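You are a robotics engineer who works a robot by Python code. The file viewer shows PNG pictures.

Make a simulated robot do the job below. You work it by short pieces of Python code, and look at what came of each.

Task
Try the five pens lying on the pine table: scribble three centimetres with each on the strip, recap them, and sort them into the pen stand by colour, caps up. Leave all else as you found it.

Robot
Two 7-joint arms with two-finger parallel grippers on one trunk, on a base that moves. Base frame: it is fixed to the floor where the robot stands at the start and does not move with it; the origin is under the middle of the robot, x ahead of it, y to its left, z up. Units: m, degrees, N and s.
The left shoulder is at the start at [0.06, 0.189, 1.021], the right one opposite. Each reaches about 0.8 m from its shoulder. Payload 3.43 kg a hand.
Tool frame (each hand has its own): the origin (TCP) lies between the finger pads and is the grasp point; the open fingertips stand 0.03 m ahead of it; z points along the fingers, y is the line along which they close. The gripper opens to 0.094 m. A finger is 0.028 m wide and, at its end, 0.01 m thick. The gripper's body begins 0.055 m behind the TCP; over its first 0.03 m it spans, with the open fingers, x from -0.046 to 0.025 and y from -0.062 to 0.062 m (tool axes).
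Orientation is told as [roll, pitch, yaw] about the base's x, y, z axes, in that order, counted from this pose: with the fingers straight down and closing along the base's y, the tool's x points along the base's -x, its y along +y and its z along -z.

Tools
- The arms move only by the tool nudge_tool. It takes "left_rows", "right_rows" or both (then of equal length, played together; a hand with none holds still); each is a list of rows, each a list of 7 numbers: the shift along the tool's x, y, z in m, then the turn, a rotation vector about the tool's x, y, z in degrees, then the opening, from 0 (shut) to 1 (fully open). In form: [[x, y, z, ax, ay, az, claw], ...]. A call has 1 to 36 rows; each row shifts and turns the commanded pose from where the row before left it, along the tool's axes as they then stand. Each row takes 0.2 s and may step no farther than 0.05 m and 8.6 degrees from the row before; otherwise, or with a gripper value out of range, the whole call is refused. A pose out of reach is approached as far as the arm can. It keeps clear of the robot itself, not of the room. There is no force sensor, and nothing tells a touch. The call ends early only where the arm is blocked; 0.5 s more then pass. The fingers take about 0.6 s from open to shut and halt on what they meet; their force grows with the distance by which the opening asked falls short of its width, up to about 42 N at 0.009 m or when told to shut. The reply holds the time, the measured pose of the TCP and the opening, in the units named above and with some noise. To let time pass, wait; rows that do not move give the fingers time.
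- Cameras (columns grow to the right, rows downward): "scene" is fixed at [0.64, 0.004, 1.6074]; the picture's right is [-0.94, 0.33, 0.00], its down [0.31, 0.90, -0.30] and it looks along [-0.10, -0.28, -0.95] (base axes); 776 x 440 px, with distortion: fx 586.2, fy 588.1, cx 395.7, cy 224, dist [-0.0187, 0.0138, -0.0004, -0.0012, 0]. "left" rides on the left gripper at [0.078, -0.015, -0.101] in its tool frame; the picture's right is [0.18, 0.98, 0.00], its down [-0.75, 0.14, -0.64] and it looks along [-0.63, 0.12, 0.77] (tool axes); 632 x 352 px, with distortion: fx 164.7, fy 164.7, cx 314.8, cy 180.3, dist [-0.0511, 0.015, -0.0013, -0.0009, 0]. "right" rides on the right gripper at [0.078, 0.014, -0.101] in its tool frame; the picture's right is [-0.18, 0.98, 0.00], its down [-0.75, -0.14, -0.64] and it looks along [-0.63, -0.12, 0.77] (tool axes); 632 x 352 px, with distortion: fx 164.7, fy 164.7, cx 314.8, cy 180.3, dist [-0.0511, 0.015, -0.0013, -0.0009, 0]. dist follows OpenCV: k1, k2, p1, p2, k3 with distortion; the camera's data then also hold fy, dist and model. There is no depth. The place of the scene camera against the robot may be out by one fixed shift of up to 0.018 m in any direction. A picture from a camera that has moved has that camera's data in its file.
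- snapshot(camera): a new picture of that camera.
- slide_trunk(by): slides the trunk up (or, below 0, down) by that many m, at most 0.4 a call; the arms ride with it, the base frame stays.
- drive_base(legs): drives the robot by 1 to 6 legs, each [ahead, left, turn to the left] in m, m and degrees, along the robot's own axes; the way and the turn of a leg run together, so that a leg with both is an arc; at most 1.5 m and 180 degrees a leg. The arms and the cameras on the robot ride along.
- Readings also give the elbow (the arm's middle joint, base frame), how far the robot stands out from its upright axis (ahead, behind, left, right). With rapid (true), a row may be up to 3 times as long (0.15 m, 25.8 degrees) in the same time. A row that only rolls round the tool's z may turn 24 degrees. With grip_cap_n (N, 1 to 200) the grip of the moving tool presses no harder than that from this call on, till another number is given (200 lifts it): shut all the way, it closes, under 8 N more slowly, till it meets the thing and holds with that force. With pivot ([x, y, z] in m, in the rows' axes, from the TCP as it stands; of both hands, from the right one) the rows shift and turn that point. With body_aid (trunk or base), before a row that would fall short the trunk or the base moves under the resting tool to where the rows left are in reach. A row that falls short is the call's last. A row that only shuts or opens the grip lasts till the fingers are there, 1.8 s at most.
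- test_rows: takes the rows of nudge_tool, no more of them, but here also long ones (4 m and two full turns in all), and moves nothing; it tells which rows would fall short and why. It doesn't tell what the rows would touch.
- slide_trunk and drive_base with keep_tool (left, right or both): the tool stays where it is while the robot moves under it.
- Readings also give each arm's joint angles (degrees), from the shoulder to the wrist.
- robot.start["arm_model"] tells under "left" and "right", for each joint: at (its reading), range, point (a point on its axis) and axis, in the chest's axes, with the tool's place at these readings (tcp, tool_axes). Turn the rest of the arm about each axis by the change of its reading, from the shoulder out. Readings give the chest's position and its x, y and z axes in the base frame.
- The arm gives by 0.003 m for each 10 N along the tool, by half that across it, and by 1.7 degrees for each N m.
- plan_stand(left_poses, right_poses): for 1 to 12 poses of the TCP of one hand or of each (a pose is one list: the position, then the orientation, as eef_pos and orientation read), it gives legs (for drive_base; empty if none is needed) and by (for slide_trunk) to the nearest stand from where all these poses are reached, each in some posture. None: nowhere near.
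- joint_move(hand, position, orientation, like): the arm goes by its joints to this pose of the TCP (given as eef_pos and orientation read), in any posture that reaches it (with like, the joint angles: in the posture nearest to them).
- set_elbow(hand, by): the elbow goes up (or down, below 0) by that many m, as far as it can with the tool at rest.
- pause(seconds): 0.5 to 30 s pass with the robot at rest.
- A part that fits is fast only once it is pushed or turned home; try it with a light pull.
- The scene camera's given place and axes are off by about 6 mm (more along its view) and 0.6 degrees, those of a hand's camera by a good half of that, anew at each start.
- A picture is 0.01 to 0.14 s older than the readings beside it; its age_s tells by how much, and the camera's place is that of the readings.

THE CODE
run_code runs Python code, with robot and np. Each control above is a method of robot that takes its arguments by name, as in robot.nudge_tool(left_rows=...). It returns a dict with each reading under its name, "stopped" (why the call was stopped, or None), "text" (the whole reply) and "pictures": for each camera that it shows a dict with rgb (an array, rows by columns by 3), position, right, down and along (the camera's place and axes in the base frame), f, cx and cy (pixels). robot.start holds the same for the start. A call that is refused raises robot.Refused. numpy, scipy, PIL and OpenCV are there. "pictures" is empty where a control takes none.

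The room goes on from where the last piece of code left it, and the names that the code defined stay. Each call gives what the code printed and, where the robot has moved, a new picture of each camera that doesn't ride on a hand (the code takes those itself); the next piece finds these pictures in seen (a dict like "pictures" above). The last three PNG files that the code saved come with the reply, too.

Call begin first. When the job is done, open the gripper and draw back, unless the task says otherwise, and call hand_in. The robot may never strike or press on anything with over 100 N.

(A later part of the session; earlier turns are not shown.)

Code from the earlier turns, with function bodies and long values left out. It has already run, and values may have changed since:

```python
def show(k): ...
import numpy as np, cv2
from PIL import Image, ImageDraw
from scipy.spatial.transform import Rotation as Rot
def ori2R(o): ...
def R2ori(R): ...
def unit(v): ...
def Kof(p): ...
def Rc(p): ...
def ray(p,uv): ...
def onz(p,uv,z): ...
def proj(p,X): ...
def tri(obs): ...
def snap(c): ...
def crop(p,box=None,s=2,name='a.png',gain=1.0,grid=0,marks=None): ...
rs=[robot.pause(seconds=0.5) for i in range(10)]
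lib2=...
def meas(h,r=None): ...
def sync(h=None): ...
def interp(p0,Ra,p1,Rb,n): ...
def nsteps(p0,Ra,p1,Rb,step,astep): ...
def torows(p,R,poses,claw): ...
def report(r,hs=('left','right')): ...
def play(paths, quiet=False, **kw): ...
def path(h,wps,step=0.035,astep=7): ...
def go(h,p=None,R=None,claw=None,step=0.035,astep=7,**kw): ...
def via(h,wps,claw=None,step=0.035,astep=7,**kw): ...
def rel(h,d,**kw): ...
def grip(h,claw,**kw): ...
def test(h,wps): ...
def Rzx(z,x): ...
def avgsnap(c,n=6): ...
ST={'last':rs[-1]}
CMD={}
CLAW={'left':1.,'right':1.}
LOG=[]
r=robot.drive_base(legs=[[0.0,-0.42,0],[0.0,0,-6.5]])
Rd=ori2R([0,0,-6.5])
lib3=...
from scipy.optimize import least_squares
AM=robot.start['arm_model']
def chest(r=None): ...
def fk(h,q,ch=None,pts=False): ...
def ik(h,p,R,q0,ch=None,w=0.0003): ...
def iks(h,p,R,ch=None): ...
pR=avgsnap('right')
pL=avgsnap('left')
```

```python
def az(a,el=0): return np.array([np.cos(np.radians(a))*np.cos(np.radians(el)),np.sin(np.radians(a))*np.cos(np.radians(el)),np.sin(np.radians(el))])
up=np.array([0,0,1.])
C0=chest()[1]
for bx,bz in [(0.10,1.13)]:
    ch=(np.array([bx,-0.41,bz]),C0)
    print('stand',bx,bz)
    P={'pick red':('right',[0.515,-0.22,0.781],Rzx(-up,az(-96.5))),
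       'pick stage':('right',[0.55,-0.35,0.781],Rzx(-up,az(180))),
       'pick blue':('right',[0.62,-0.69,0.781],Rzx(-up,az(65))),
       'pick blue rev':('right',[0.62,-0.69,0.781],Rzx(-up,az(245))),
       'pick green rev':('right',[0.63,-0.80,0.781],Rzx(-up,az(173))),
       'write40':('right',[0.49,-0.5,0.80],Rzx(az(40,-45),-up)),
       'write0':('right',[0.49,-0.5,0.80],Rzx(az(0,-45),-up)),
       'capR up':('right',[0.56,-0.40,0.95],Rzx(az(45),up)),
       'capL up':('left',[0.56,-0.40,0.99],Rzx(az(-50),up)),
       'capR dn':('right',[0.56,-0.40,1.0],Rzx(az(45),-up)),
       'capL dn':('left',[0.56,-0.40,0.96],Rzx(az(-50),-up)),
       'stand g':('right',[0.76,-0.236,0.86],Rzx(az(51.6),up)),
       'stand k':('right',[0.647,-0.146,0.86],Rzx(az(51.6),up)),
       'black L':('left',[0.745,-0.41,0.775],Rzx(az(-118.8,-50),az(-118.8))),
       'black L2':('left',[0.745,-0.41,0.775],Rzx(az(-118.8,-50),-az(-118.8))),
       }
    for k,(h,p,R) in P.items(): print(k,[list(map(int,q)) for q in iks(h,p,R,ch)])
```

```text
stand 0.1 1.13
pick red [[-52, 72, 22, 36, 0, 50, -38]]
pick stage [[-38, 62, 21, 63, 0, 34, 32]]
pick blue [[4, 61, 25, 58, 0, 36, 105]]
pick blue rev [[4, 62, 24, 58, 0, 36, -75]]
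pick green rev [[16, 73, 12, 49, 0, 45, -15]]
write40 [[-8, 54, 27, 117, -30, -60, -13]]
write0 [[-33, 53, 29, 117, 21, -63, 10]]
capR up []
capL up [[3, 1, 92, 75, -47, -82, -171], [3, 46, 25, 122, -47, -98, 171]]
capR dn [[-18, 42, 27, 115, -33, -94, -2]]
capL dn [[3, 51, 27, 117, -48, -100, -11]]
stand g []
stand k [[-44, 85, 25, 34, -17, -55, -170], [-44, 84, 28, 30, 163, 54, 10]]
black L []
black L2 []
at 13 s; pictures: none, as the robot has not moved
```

```python
hg=np.array([0.777,-0.216,0]);hk=np.array([0.663,-0.126,0])
for bx,by,bz in [(0.12,-0.41,0.85),(0.12,-0.41,0.95),(0.12,-0.41,1.03),(0.12,-0.30,0.95)]:
    ch=(np.array([bx,by,bz]),C0)
    print('stand',bx,by,bz)
    for A in(52,70):
      for n,hh in(('g',hg),('k',hk)):
        p=hh-0.026*az(A)+[0,0,0.87]
        print(A,n,[list(map(int,q)) for q in iks('right',p,Rzx(az(A),up),ch)])
```

```text
stand 0.12 -0.41 0.85
52 g [[-29, 44, 25, 53, -45, -42, -143], [-29, 44, 25, 53, 135, 42, 37]]
52 k [[-45, 35, 25, 73, -18, -45, -167], [-45, 35, 25, 73, 162, 45, 13]]
70 g [[-24, 58, 24, 26, -77, -55, -112], [-24, 58, 29, 18, 101, 54, 71]]
70 k [[-38, 40, 25, 62, -53, -51, -141], [-38, 40, 25, 62, 127, 51, 39]]
stand 0.12 -0.41 0.95
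52 g [[-29, 57, 25, 51, -39, -49, -152], [-29, 57, 25, 51, 141, 49, 28]]
52 k [[-45, 48, 25, 71, -16, -55, -171], [-45, 39, 48, 51, 163, 49, 11]]
70 g [[-24, 71, 21, 24, -71, -57, -122], [-24, 73, 32, 3, 103, 54, 68]]
70 k [[-38, 53, 25, 59, -47, -58, -150], [-38, 46, 45, 40, 130, 54, 35]]
stand 0.12 -0.41 1.03
52 g [[-29, 69, 25, 41, -37, -52, -155], [-29, 69, 25, 41, 143, 52, 25]]
52 k [[-45, 54, 43, 47, -16, -55, -171], [-45, 50, 59, 29, 163, 49, 11]]
70 g [[-24, 93, 10, 11, -72, -56, -120]]
70 k [[-38, 65, 25, 51, -45, -61, -154], [-38, 59, 52, 20, 130, 54, 35]]
stand 0.12 -0.3 0.95
52 g [[-17, 51, 25, 64, -48, -61, -152], [-17, 40, 59, 31, 126, 54, 39]]
52 k [[-33, 41, 25, 89, -27, -68, -169], [-33, 18, 77, 45, 149, 54, 20]]
70 g [[-12, 62, 25, 38, -74, -69, -128]]
70 k [[-26, 46, 25, 76, -55, -70, -154]]
at 13 s; pictures: none, as the robot has not moved
```

```python
go('right',[0.33,-0.66,0.97],Rd)
r=robot.slide_trunk(by=0.07); ST['last']=r
r=robot.drive_base(legs=[[0.11,0,0]]); ST['last']=r; print(r['text']); sync()
go('right',[0.50,-0.62,0.95],Rd)
for d in [0.0005]*4+[0.002]*4+[0.005]*4+[-0.01]*3:
    rel('right',[0,0,-d])
```

```text
R [ 0.3295 -0.6617  0.9675] [-0.1, -0.1, -6.5] w 0.0938 err mm [-0.5 -1.7 -2.5] deg [-0.1 -0.1 -0. ] J [6.8, -0.6, 14.1, 118.4, -0.1, 48.0, -6.3]
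time: 17.9
left_eef_pos: [0.4751, -0.2118, 1.0637]
left_orientation: [0.1, 0.2, -6.0]
left_grip_width: 0.0942
left_joint angles: [10.1, -6.6, 17.0, 115.8, -0.1, 53.8, -10.0]
left_elbow: [0.2394, -0.2296, 1.3998]
right_eef_pos: [0.4403, -0.6731, 1.0378]
right_orientation: [0.0, 0.1, -6.5]
right_grip_width: 0.0938
right_joint angles: [6.9, -0.4, 13.8, 118.5, 0.0, 48.1, -6.3]
right_elbow: [0.2173, -0.6222, 1.4001]
trunk travel left (down, up): [-0.666, 0.324]
robot x, y, heading: [0.1125, -0.4163, -6.2]
stands out: [0.401, 0.244, 0.3, 0.286]
chest position: [0.1131, -0.4136, 1.0936]
chest axes: [[0.9945, -0.105, -0.0022], [0.105, 0.9945, 0.0], [0.0022, -0.0002, 1.0]]
R [ 0.4982 -0.6199  0.9485] [-0.2, 0.2, -6.6] w 0.0938 err mm [-1.8  0.1 -1.5] deg [-0.2  0.2 -0.1] J [-4.1, 15.5, 19.7, 109.7, -0.3, 35.3, 4.8]
R [ 0.4983 -0.62    0.9484] [-0.1, 0.1, -6.6] w 0.0938 err mm [-1.7  0.  -1.1] deg [-0.1  0.1 -0.1] J [-4.0, 15.5, 19.7, 109.7, -0.1, 35.1, 4.6]
R [ 0.4981 -0.6201  0.9485] [0.0, 0.1, -6.5] w 0.0938 err mm [-1.9 -0.1 -0.5] deg [ 0.   0.1 -0. ] J [-4.0, 15.5, 19.7, 109.7, -0.1, 35.1, 4.6]
R [ 0.4959 -0.6201  0.9488] [0.0, 0.1, -6.5] w 0.0938 err mm [-4.1 -0.1  0.3] deg [ 0.   0.1 -0. ] J [-4.1, 15.6, 19.8, 109.7, -0.1, 34.9, 4.6]
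R [ 0.4959 -0.6201  0.9488] [0.0, 0.1, -6.5] w 0.0938 err mm [-4.1 -0.1  0.8] deg [ 0.   0.1 -0. ] J [-4.1, 15.6, 19.8, 109.7, -0.1, 34.9, 4.6]
R [ 0.4985 -0.6194  0.9466] [-0.1, 0.1, -6.5] w 0.0938 err mm [-1.5  0.6  0.6] deg [-0.1  0.1  0. ] J [-4.1, 15.8, 19.9, 109.6, -0.1, 34.6, 4.7]
R [ 0.4969 -0.6192  0.9449] [0.0, 0.1, -6.5] w 0.0938 err mm [-3.1  0.8  0.9] deg [ 0.   0.1 -0. ] J [-4.2, 16.0, 20.1, 109.6, -0.1, 34.3, 4.8]
R [ 0.4967 -0.6209  0.9423] [0.0, 0.1, -6.6] w 0.0938 err mm [-3.3 -0.9  0.3] deg [ 0.   0.1 -0.1] J [-4.0, 16.2, 20.3, 109.6, -0.1, 33.8, 4.6]
R [ 0.4982 -0.6202  0.9419] [0.0, 0.1, -6.6] w 0.0938 err mm [-1.8 -0.2  1.9] deg [ 0.   0.1 -0.1] J [-3.9, 16.3, 20.4, 109.7, -0.1, 33.6, 4.5]
R [ 0.4981 -0.6203  0.9355] [0.0, 0.1, -6.6] w 0.0938 err mm [-1.9 -0.3  0.5] deg [ 0.   0.1 -0.1] J [-3.9, 16.9, 20.9, 109.5, -0.1, 32.7, 4.5]
R [ 0.4986 -0.6191  0.9315] [-0.1, 0.1, -6.5] w 0.0938 err mm [-1.4  0.9  1.5] deg [-0.1  0.1  0. ] J [-4.1, 17.4, 21.2, 109.4, -0.1, 32.0, 4.7]
R [ 0.4972 -0.6185  0.926 ] [0.0, 0.2, -6.6] w 0.0938 err mm [-2.8  1.5  1. ] deg [ 0.   0.2 -0.1] J [-4.0, 17.9, 21.6, 109.3, -0.1, 31.2, 4.6]
R [ 0.4975 -0.6202  0.9224] [0.0, 0.1, -6.5] w 0.0938 err mm [-2.5 -0.2  2.4] deg [ 0.   0.1 -0. ] J [-4.1, 18.3, 21.9, 109.3, -0.1, 30.5, 4.7]
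R [ 0.4963 -0.6195  0.9307] [0.0, 0.1, -6.5] w 0.0938 err mm [-3.7  0.5  0.7] deg [ 0.   0.1 -0. ] J [-4.1, 17.1, 21.3, 109.6, -0.1, 31.8, 4.6]
R [ 0.4976 -0.6202  0.9421] [0.0, 0.0, -6.6] w 0.0938 err mm [-2.4 -0.2  2.1] deg [-0.   0.  -0.1] J [-3.9, 16.2, 20.5, 109.5, -0.1, 33.7, 4.5]
R [ 0.4983 -0.6193  0.9498] [0.0, 0.0, -6.5] w 0.0938 err mm [-1.7  0.7 -0.2] deg [-0.  0.  0.] J [-4.0, 15.4, 19.8, 109.5, -0.1, 35.2, 4.6]
at 27 s; pictures: scene
```

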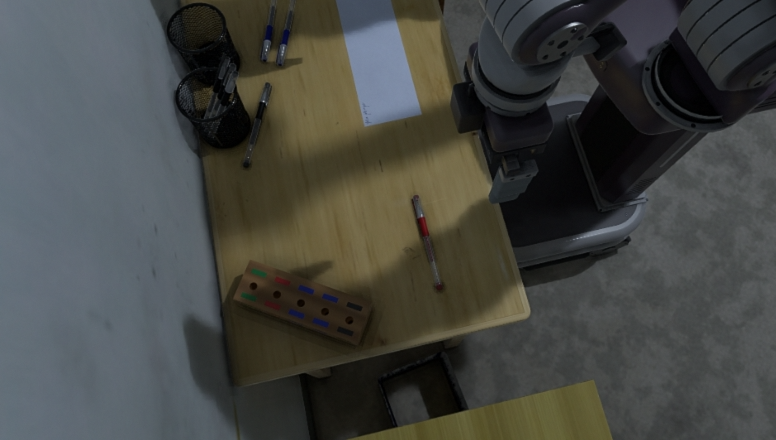

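```python
lib4=r'''
SY={'left':0,'right':0}
def sync(h=None):
    for k in ([h] if h else ['left','right']):
        CMD[k]=list(meas(k)); SY[k]=len(LOG)
def anchor(h,last=None,verbose=True):
    L=[l[h] for l in LOG[SY[h]:]]; U=[]
    for l in L:
        if not U or np.abs(l[2]-U[-1][2]).max()>1e-9: U.append(l)
    if last: U=U[-last:]
    rv=np.mean([Rot.from_matrix(l[3]@l[1].T).as_rotvec() for l in U],0); D=Rot.from_rotvec(rv).as_matrix()
    c=np.mean([l[0] for l in U],0); res=np.array([l[2]-(c+D@(l[0]-c)) for l in U]); t=res.mean(0)
    if verbose: print('anchor',h,len(U),'mm',(t*1000).round(2),'sd',(res.std(0)*1000).round(2),'deg',np.degrees(rv).round(3))
    f=lambda p:c+D@(p-c)+t
    CMD[h]=[f(CMD[h][0]),D@CMD[h][1]]
    for l in LOG[SY[h]:]: l[h]=(f(l[h][0]),D@l[h][1])+tuple(l[h][2:])
    return f,D
'''
open('lib4.py','w').write(lib4); exec(lib4)
SY['left']=SY['right']=len(LOG)-16
anchor('right')
CAL={'left':[],'right':[]}
def calpose(h,p,R):
    go(h,p,R,quiet=True); robot.pause(seconds=0.5); q=avgsnap(h); q['logi']=len(LOG)-1; CAL[h].append(q); return q
go('left',[0.42,0.0,1.06],Rd)
q1=calpose('right',[0.52,-0.56,0.90],Rd)
q2=calpose('right',[0.62,-0.70,0.90],Rzx(az(-6,-75),-up))
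q3=calpose('right',[0.60,-0.52,0.92],Rzx(az(0,-70),-up))
crop(q1,None,2.4,'a.png',1.2,20);crop(q2,None,2.4,'b.png',1.2,20);crop(q3,None,2.4,'c.png',1.2,20)
```

```text
anchor right 15 mm [-2.37  0.21  0.59] sd [0.82 0.59 1.08] deg [-0.022  0.103 -0.047]
L [0.4176 0.0008 1.0603] [-0.2, -0.1, -6.6] w 0.0942 err mm [-2.4  0.8  0.3] deg [-0.2 -0.1 -0.1] J [51.8, 1.2, 16.7, 108.1, 0.3, 54.0, -52.5]
at 35 s; pictures: scene, a.png, b.png, c.png
```

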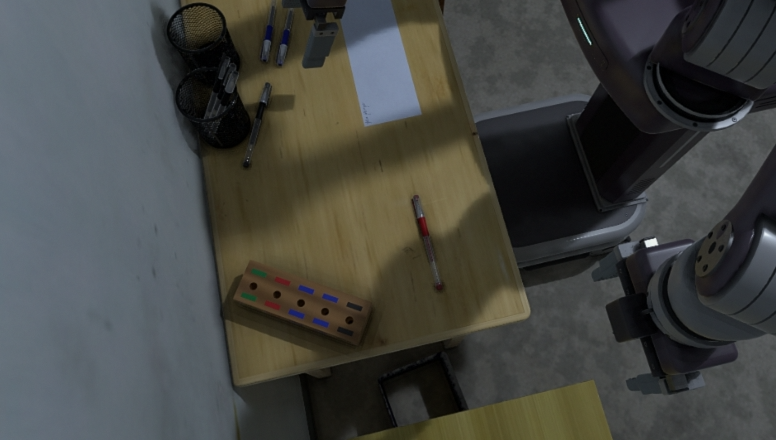

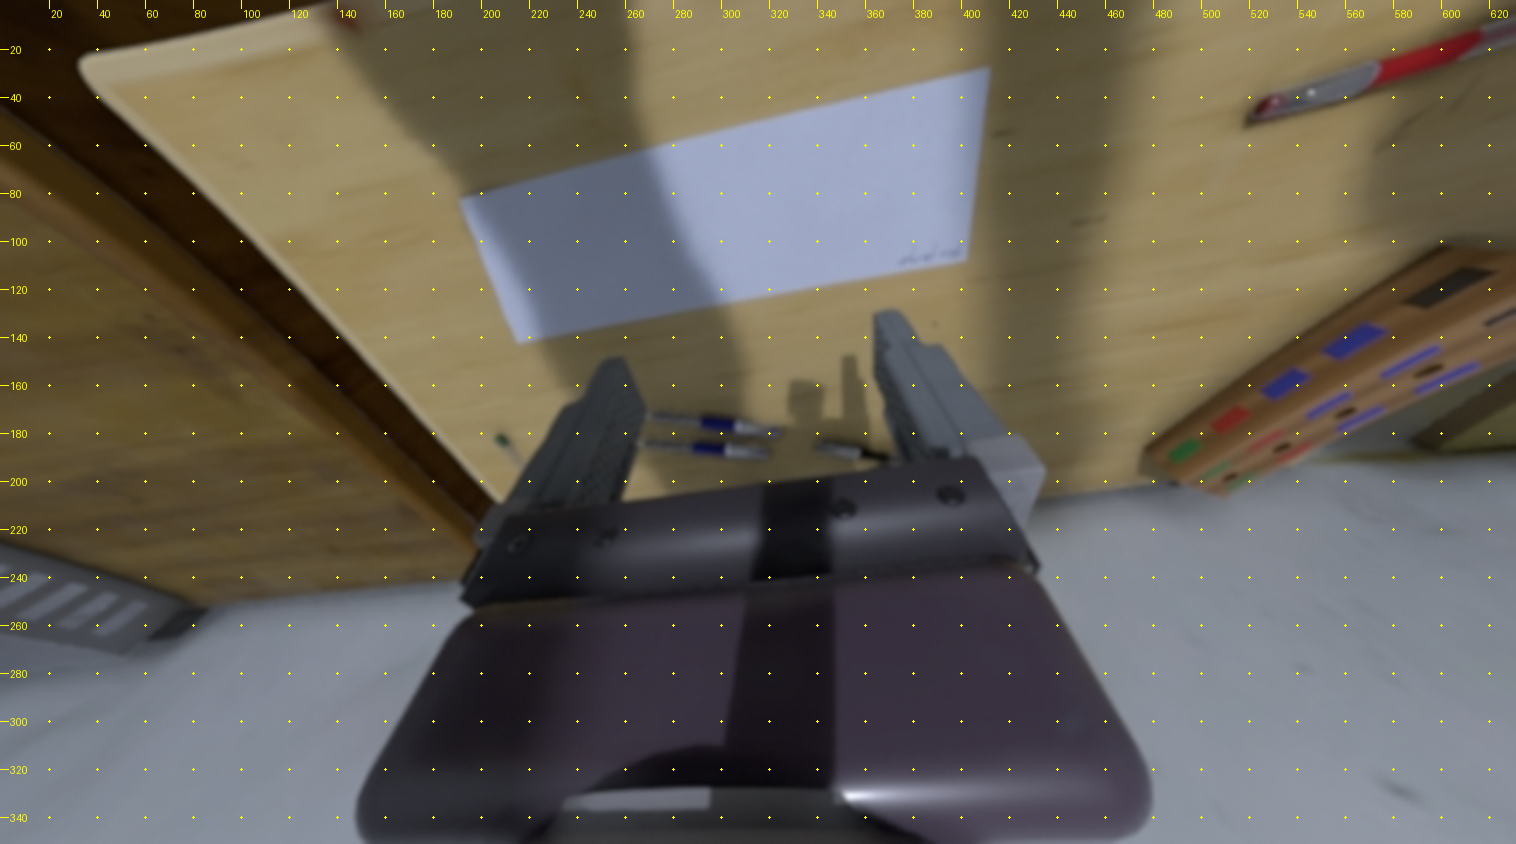

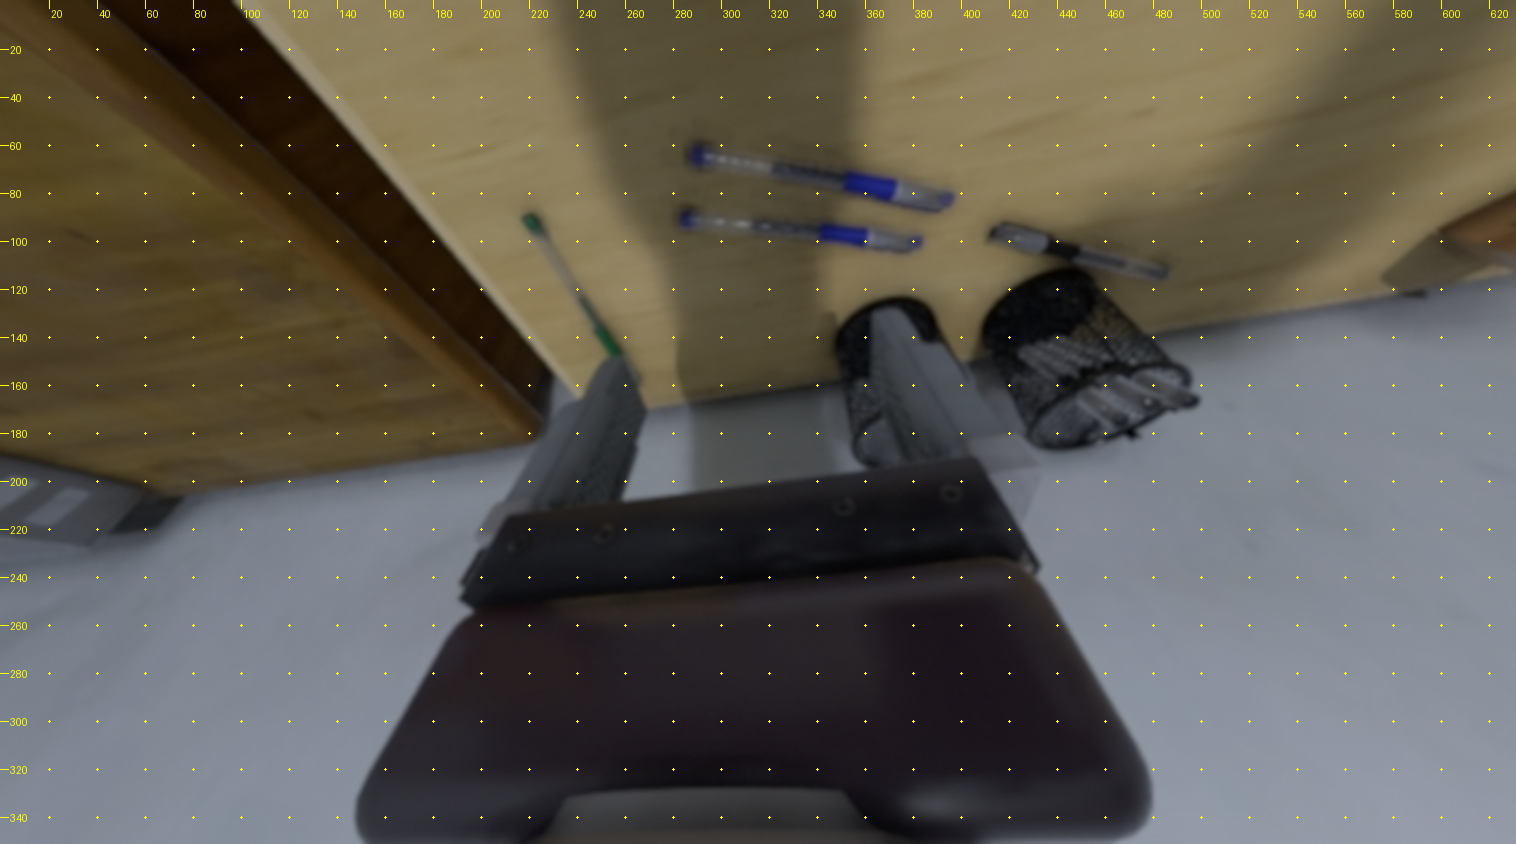

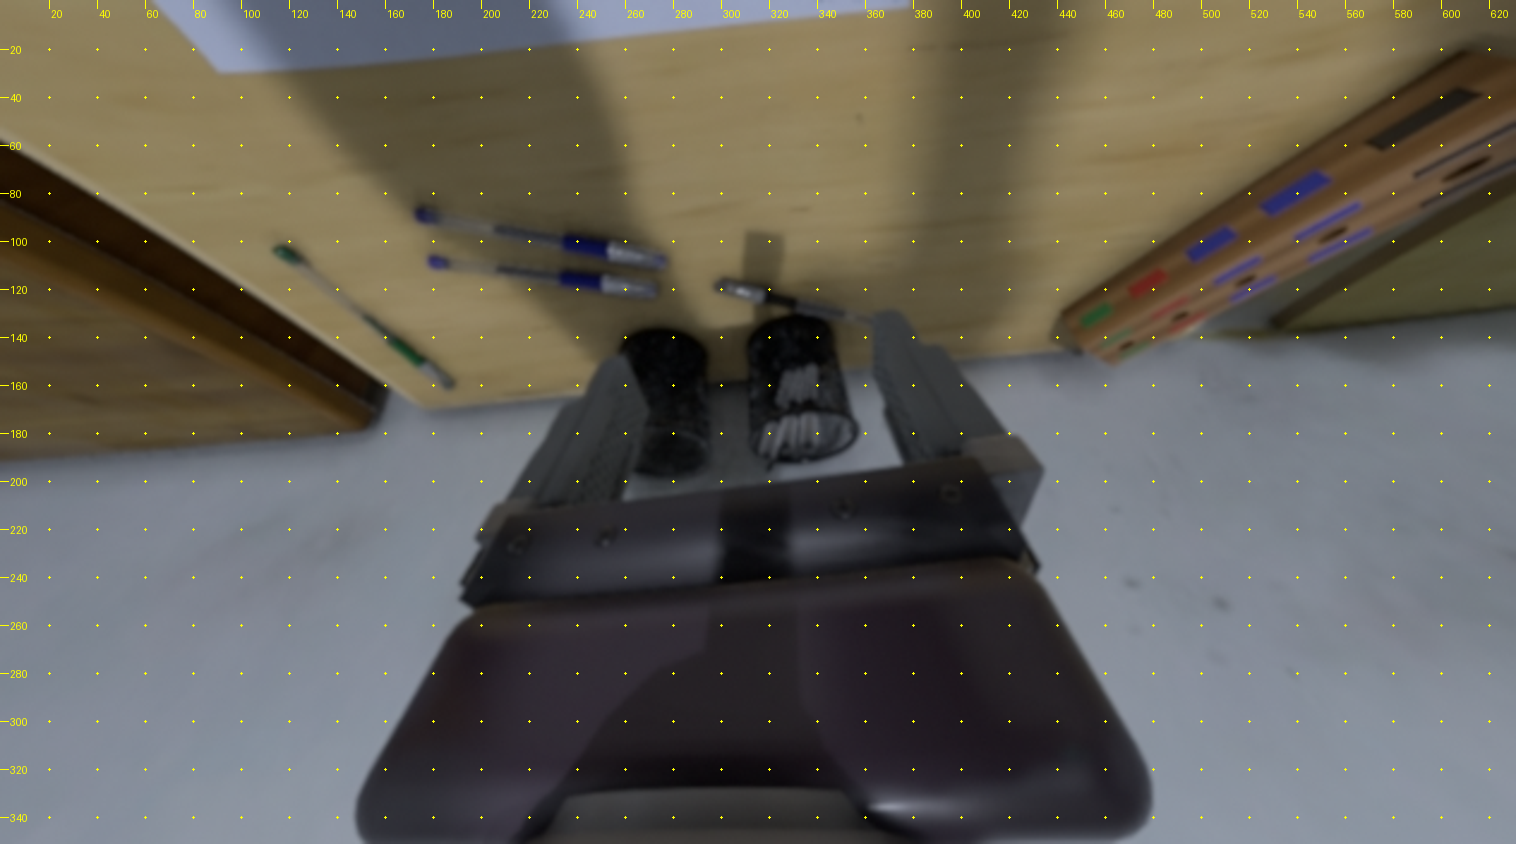

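```python
qs=[]
qs.append(calpose('right',[0.50,-0.47,0.90],ori2R([0,0,60])))
qs.append(calpose('right',[0.50,-0.47,0.86],ori2R([0,0,100])))
qs.append(calpose('right',[0.50,-0.56,0.92],ori2R([0,0,20])))
qs.append(calpose('right',[0.48,-0.64,0.88],ori2R([0,0,-90])))
qs.append(calpose('right',[0.52,-0.50,0.86],ori2R([0,0,-20])))
qs.append(calpose('right',[0.64,-0.27,0.90],Rzx(az(45,-60),-up)))
qs.append(calpose('right',[0.71,-0.18,0.88],Rzx(az(50,-55),-up)))
qs.append(calpose('right',[0.56,-0.22,0.86],Rzx(az(40,-70),-az(10))))
def montage(qs,name,s=1.2,cols=2,gain=1.2,box=None):
    ims=[crop(q,box,s,None,gain) for q in qs]; w,h=ims[0].size
    M=Image.new('RGB',(w*cols,h*((len(ims)+cols-1)//cols)))
    for i,I in enumerate(ims): M.paste(I,((i%cols)*w,(i//cols)*h))
    M.save(name)
montage(qs[:4],'a.png');montage(qs[4:],'b.png')
```

```text
at 59 s; pictures: scene, a.png, b.png
```

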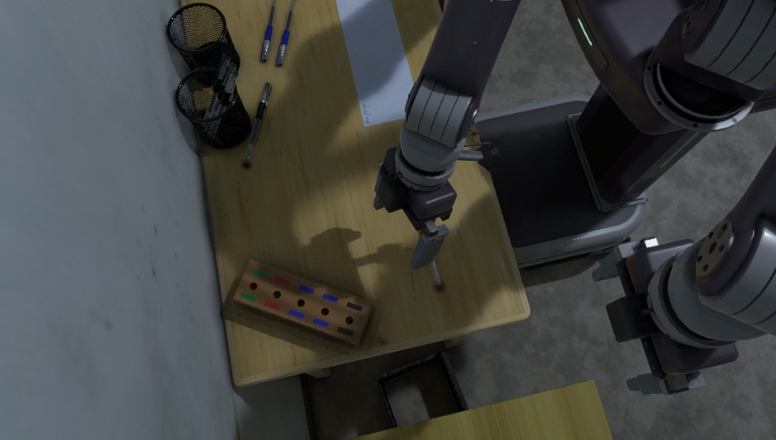

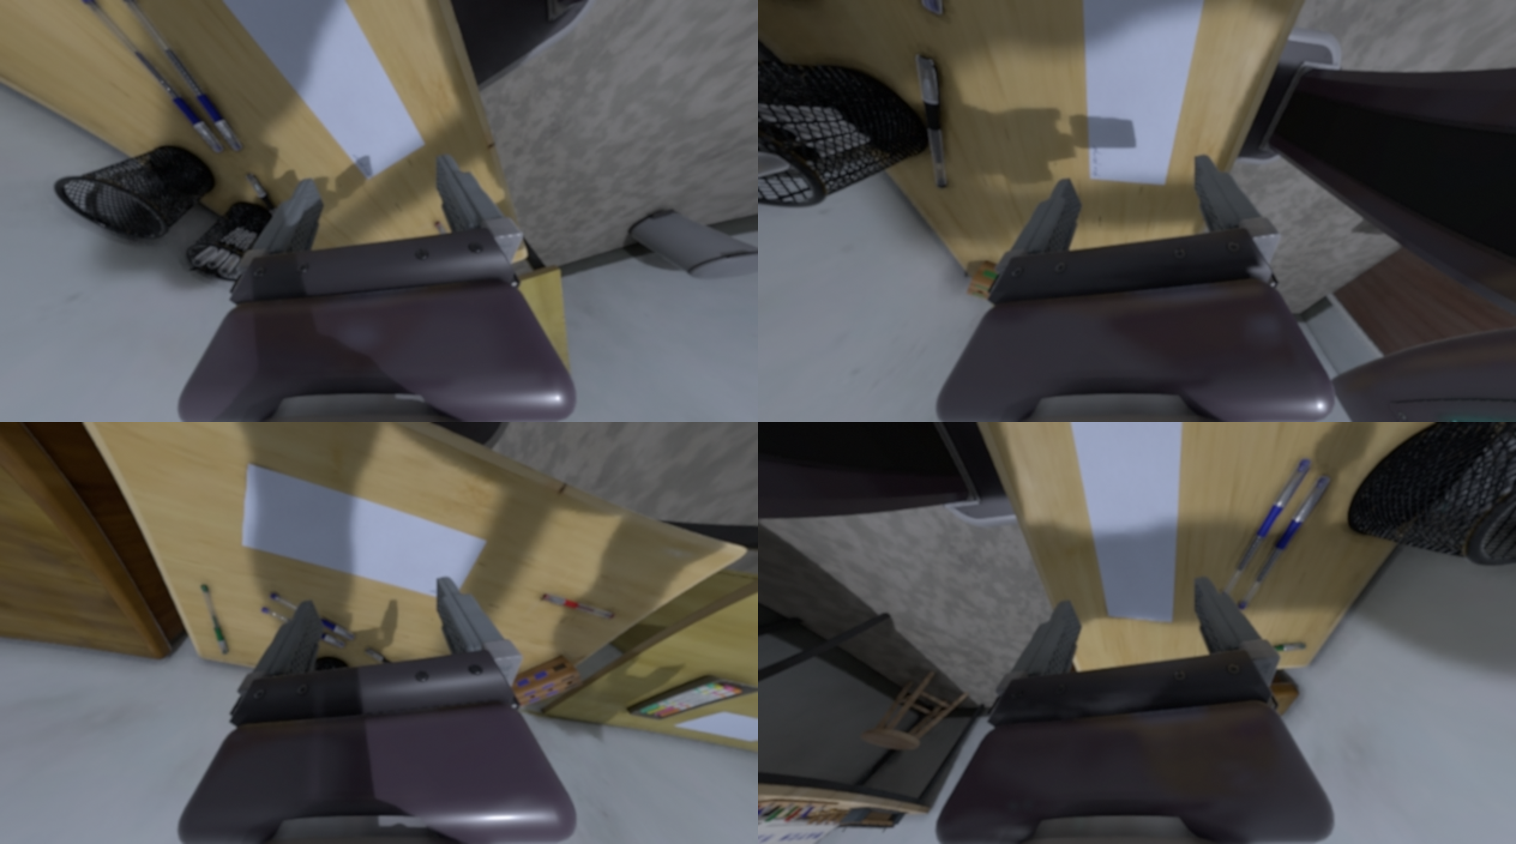

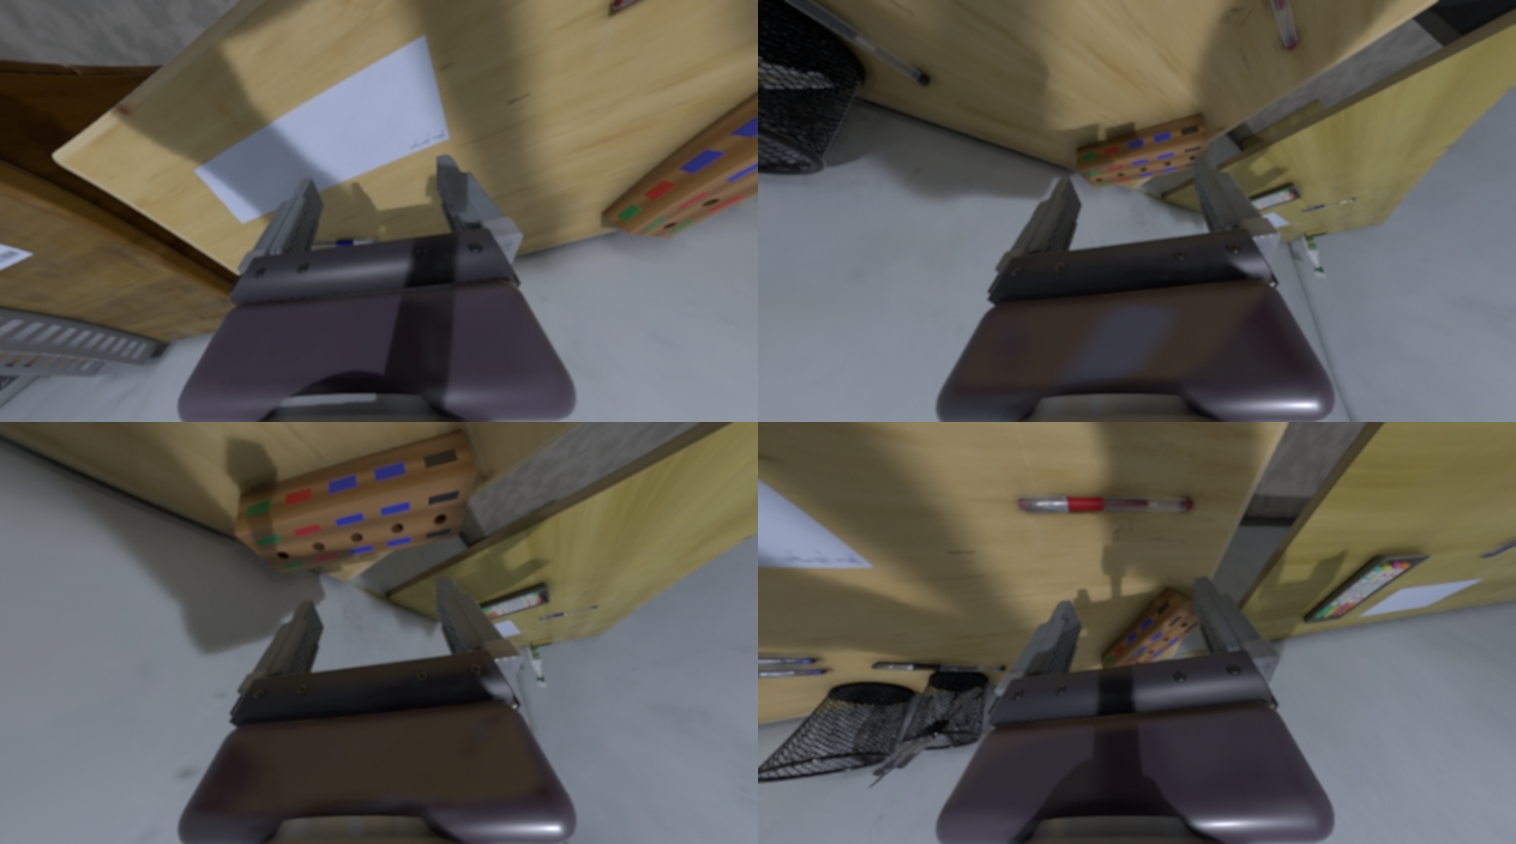

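```python
via('right',[([0.52,-0.30,0.92],ori2R([0,0,20])),([0.42,-0.72,0.97],Rd)])
qs=[]
qs.append(calpose('left',[0.62,-0.14,0.92],Rzx(az(0,-75),-up)))
qs.append(calpose('left',[0.73,-0.17,0.88],Rzx(az(0,-60),-up)))
qs.append(calpose('left',[0.71,-0.20,0.88],Rzx(az(-10,-65),-az(-60))))
qs.append(calpose('left',[0.70,-0.15,0.88],Rzx(az(0,-65),-az(50))))
qs.append(calpose('left',[0.54,-0.40,0.90],Rzx(az(-40,-75),-az(-70))))
qs.append(calpose('left',[0.53,-0.47,0.87],Rzx(az(-40,-70),-az(-20))))
qs.append(calpose('left',[0.52,-0.47,0.86],Rzx(az(-40,-75),-az(-110))))
qs.append(calpose('left',[0.54,-0.38,0.87],Rzx(az(-30,-78),-az(20))))
montage(qs[:4],'a.png');montage(qs[4:],'b.png')
go('left',[0.42,-0.05,1.0],Rd)
S1=avgsnap('scene',10)
```

```text
R [ 0.4187 -0.7182  0.9701] [0.3, -0.2, -6.7] w 0.0938 err mm [-1.3  1.8  0.1] deg [ 0.3 -0.2 -0.2] J [16.8, 1.9, 26.9, 118.3, 0.8, 32.6, -16.9]
L [ 0.4198 -0.0502  1.0005] [0.0, -0.1, -6.3] w 0.0942 err mm [-0.2 -0.2  0.5] deg [-0.  -0.1  0.2] J [44.5, -7.7, 35.8, 109.5, 0.2, 42.2, -44.8]
at 93 s; pictures: scene, a.png, b.png
```

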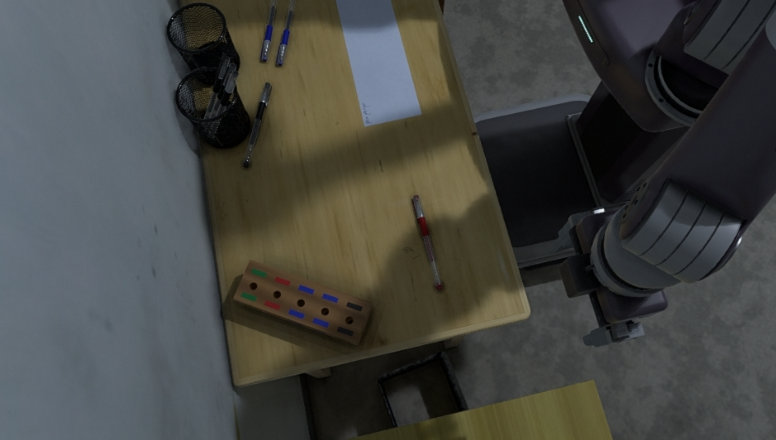

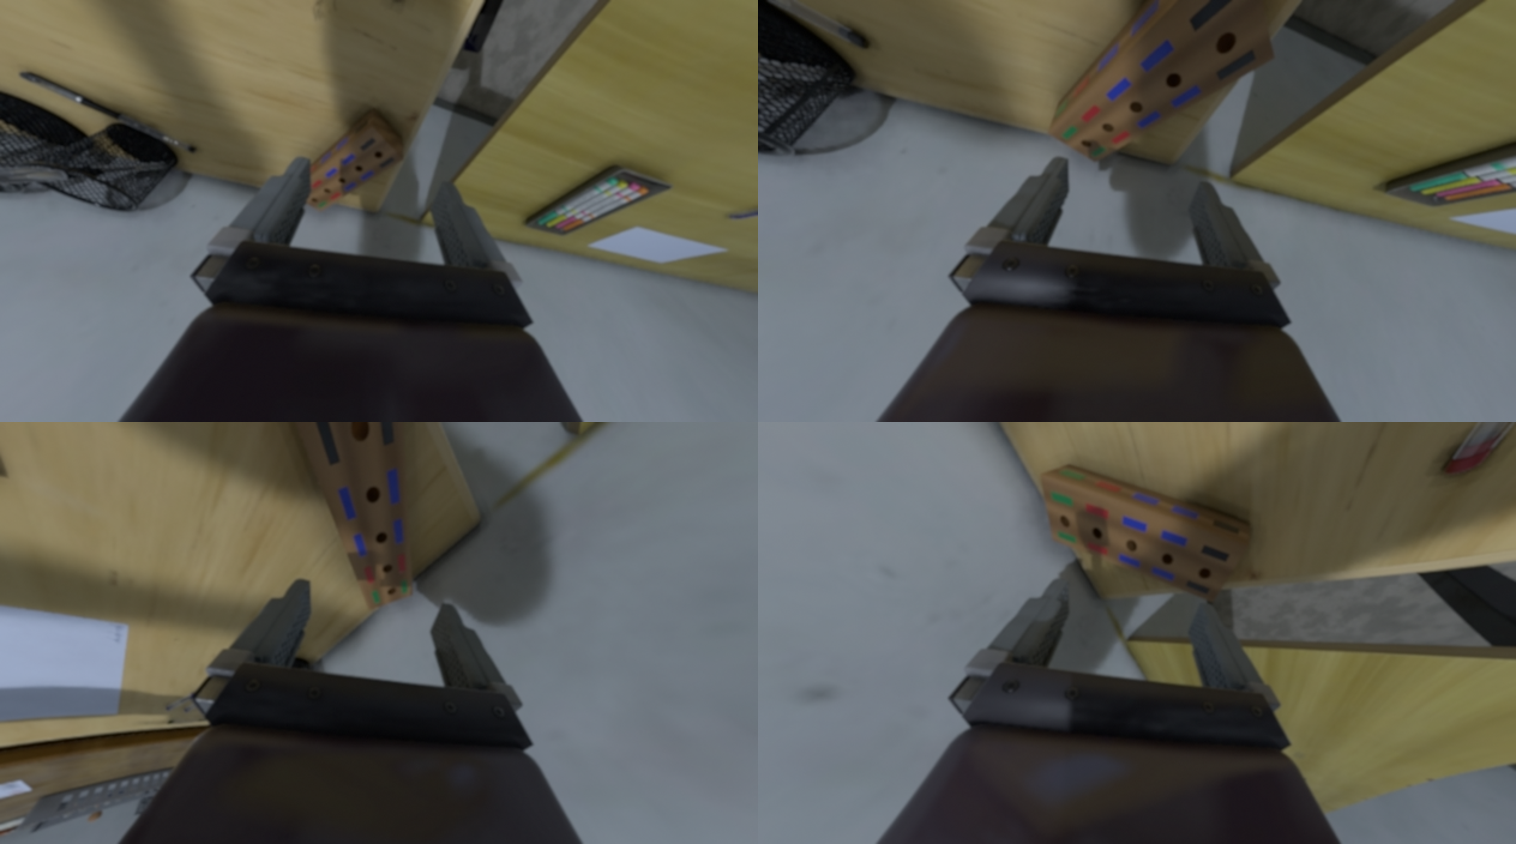

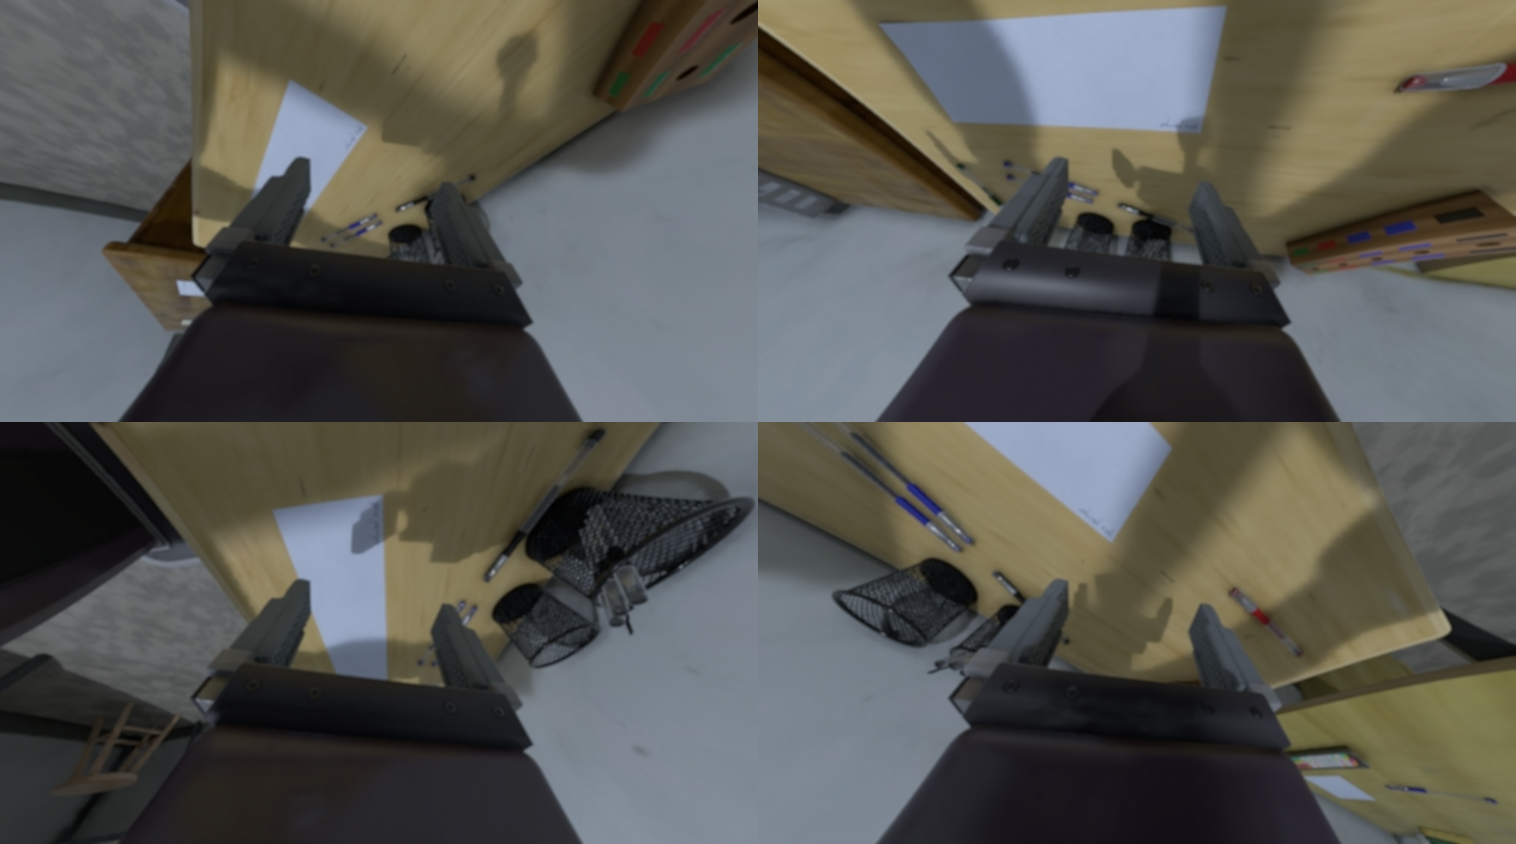

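```python
SY['left']=SY['right']
anchor('left');anchor('right')
MOUNT0={}
for h in CAL:
    t=[q['meas'][1].T@(q['position']-q['meas'][0]) for q in CAL[h]]
    rr=Rot.from_matrix([q['meas'][1].T@Rc(q) for q in CAL[h]]).mean().as_matrix()
    print(h,np.mean(t,0),np.std(t,0)); MOUNT0[h]=(np.mean(t,0),rr)
    for q in CAL[h]:
        l=LOG[q['logi']][h]; q['cmd']=l[:2]
        print('  ',((q['meas'][0]-l[0])*1000).round(1),Rot.from_matrix(q['meas'][1]@l[1].T).as_rotvec(degrees=True).round(2))
def m2p(i,x,y): return ((x-758*(i%2))/1.2-0.5,(y-422*(i//2))/1.2-0.5)
R_=CAL['right'];L_=CAL['left']
pc={'P1':[(R_[0],(412,27)),(R_[3],m2p(0,425,146)),(R_[4],m2p(1,1165,184)),(R_[5],m2p(2,486,541)),(R_[7],m2p(0,425,35)),(L_[4],m2p(0,290,80)),(L_[5],m2p(1,1226,6)),(L_[6],m2p(2,273,511)),(L_[7],m2p(3,1172,449)),(S1,(421,114.5))],
 'P2':[(R_[0],(402.5,107.5)),(R_[3],m2p(0,371,178)),(R_[4],m2p(1,1090,179)),(R_[7],m2p(0,449,138)),(R_[10],m2p(3,872,568)),(L_[4],m2p(0,367,127)),(L_[5],m2p(1,1201,132)),(L_[6],m2p(2,383,495)),(L_[7],m2p(3,1112,542)),(S1,(364.5,126))],
 'P3':[(R_[0],(190.5,82)),(R_[5],m2p(2,248,464)),(R_[6],m2p(3,1109,616)),(R_[7],m2p(0,194,171)),(L_[5],m2p(1,881,23))],
 'P4':[(R_[0],(214.5,142)),(R_[2],(90,29.5)),(R_[5],m2p(2,243,545)),(R_[6],m2p(3,1173,621)),(R_[7],m2p(0,243,223)),(L_[5],m2p(1,953,122))]}
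PT={}
for k,o in pc.items():
    X,e=tri(o); PT[k]=X; print(k,X,np.round(np.array(e)*1000,1))
```

```text
anchor left 35 mm [-2.31 -0.2   0.76] sd [0.79 0.76 0.74] deg [-0.105 -0.043 -0.002]
anchor right 36 mm [ 0.12  0.23 -0.23] sd [0.99 1.11 0.92] deg [ 0.021 -0.088 -0.038]
left [ 0.0778 -0.0154 -0.1015] [0.0009 0.001  0.001 ]
   [-2.9  2.9  1.1] [0.1  0.24 0.2 ]
   [-1.6 -0.2 -1.1] [-0.07  0.24 -0.1 ]
   [-1.   1.   1.8] [-0.21  0.07  0.08]
   [-0.2 -0.8  1.1] [ 0.01 -0.05  0.14]
   [ 0.7 -0.9  0.1] [ 0.07 -0.04  0.07]
   [ 1.3 -0.  -0.6] [ 0.03  0.17 -0.03]
   [ 0.1 -0.7  1.6] [ 0.05  0.37 -0.28]
   [ 1.6 -0.3 -1. ] [ 0.07  0.22 -0.04]
right [ 0.0774  0.0142 -0.1009] [0.0008 0.0006 0.0011]
   [ 0.1 -0.5  0.9] [-0.11  0.2   0.04]
   [1.  2.7 1.7] [-0.1   0.3  -0.09]
   [ 1.3  0.1 -0.8] [-0.11 -0.11  0.1 ]
   [ 0.8 -0.2  0.5] [-0.19 -0.39 -0.06]
   [ 0.1 -1.4 -0.9] [-0.12  0.07  0.24]
   [-0.6 -1.4 -0.3] [-0.02  0.09 -0.06]
   [ 0.8 -1.7  0.6] [-0.02  0.09 -0.06]
   [ 2.3 -1.  -0. ] [-0.24  0.06  0.24]
   [-1.4 -0.6 -0.2] [-0.14 -0.03  0.24]
   [ 2.1 -2.3 -1.1] [-0.15  0.09 -0.02]
   [ 0.6 -1.1 -0.6] [ 0.14 -0.35  0.05]
P1 [ 0.4614 -0.4198  0.7397] [ 1.7  4.6  4.5  2.8  1.6  2.7  0.5  1.4  2.1 12.6]
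P2 [ 0.5551 -0.4291  0.7426] [ 2.7  2.7  5.3  2.5  4.1  1.4  1.4  3.2  3.2 11.6]
P3 [ 0.4316 -0.71    0.7484] [0.7 2.3 1.2 2.5 2.2]
P4 [ 0.5193 -0.7388  0.7459] [2.2 4.5 1.  2.5 4.6 4.4]
at 93 s; pictures: none, as the robot has not moved
```

```python
for h in CAL:
    t,rr=MOUNT0[h]
    for q in CAL[h]:
        Rt=Rc(q)@rr.T; p=q['position']-Rt@t
        print(h,((p-q['cmd'][0])*1000).round(1),Rot.from_matrix(Rt@q['cmd'][1].T).as_rotvec(degrees=True).round(2),Rot.from_matrix(Rt@q['meas'][1].T).as_rotvec(degrees=True).round(2))
for d in [0.0005]*4+[0.001]*3+[-0.001]*5:
    rel('right',[0,0,-d],quiet=True); q=snap('right'); t,rr=MOUNT0['right']; Rt=Rc(q)@rr.T; p=q['position']-Rt@t
    print(d,((p-CMD['right'][0])*1000).round(1),((meas('right')[0]-CMD['right'][0])*1000).round(1),q['position'])
```

```text
left [-2.4  0.8  1.2] [-0.02  0.06  0.15] [-0.13 -0.18 -0.05]
left [-1.1 -0.5  1. ] [-0.04  0.11 -0.1 ] [ 0.03 -0.13  0.  ]
left [-0.3 -0.2  1. ] [-0.17  0.1   0.08] [ 0.05  0.03 -0.  ]
left [-1.9 -1.7  0.2] [-0.07  0.09 -0.04] [-0.09  0.15 -0.18]
left [ 1.4 -0.8  1.5] [-0.04 -0.1   0.01] [-0.1  -0.05 -0.06]
left [ 0.1  0.1 -1.1] [ 0.12  0.18 -0.06] [ 0.08  0.01 -0.03]
left [ 1.9 -1.7  0. ] [ 0.04  0.33 -0.02] [-0.   -0.04  0.26]
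left [ 1.4 -1.  -0.4] [ 0.01  0.26 -0.03] [-0.05  0.04  0.01]
right [ 0.7  0.1 -1. ] [-0.13  0.15 -0.04] [-0.02 -0.05 -0.08]
right [0.9 3.  1.9] [-0.13  0.2   0.01] [-0.04 -0.1   0.09]
right [2.  0.1 0.2] [-0.03 -0.1   0.04] [ 0.09  0.01 -0.07]
right [ 0.4 -2.   2. ] [-0.13 -0.22 -0.08] [ 0.06  0.18 -0.02]
right [ 1.4 -2.2  0.4] [-0.05 -0.01  0.16] [ 0.07 -0.09 -0.07]
right [-0.3 -1.4  0.2] [-0.03  0.1   0.05] [-0.01  0.01  0.11]
right [ 2.3 -2.8  0.5] [-0.03 -0.03  0.02] [-0.01 -0.11  0.09]
right [ 2.2 -1.3 -1.4] [-0.12  0.22  0.08] [ 0.12  0.16 -0.16]
right [-1.1 -1.3 -0.7] [-0.15 -0.04  0.14] [-0.01 -0.01 -0.1 ]
right [ 2.3 -1.5 -2.4] [-0.08 -0.1  -0.09] [ 0.07 -0.19 -0.07]
right [ 0.9 -1.5  0.4] [-0.05 -0.28  0.24] [-0.19  0.08  0.19]
0.0005 [-0.6  0.5 -1.2] [-0.8  0.3 -0.7] [ 0.3437 -0.6965  1.0685]
0.0005 [-1.3 -0.4 -1. ] [-1.3 -0.3  1.1] [ 0.3428 -0.6974  1.068 ]
0.0005 [-0.2  0.2 -2.3] [-0.6  0.1 -1. ] [ 0.344  -0.6971  1.0663]
0.0005 [-0.2  0.1 -1.8] [-0.6  0.2 -0.4] [ 0.344  -0.6971  1.0663]
0.001 [ 1.2 -0.5 -0.5] [ 1.  -0.6 -0.2] [ 0.3455 -0.6977  1.0667]
0.001 [ 1.6 -0.9 -1.6] [ 1.4 -0.6 -1.4] [ 0.3458 -0.6979  1.0645]
0.001 [ 0.8 -1.3 -2.1] [ 0.2 -1.6 -1.3] [ 0.3451 -0.6984  1.0631]
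-0.001 [ 1.2 -0.  -1.5] [ 0.8 -0.1 -0.8] [ 0.3455 -0.6971  1.0647]
-0.001 [ 0.1 -1.3 -1. ] [-0.9 -0.5  0.5] [ 0.3444 -0.6985  1.0662]
-0.001 [-0.4 -1.2 -1.1] [ 0.8 -0.7 -1.8] [ 0.3439 -0.6983  1.0671]
-0.001 [-0.4 -1.2 -2.2] [ 0.8 -0.7 -2.8] [ 0.3439 -0.6983  1.067 ]
-0.001 [ 0.4 -0.5  0.3] [ 0.  -0.6 -0.7] [ 0.3447 -0.6975  1.0704]
at 100 s; pictures: scene
```

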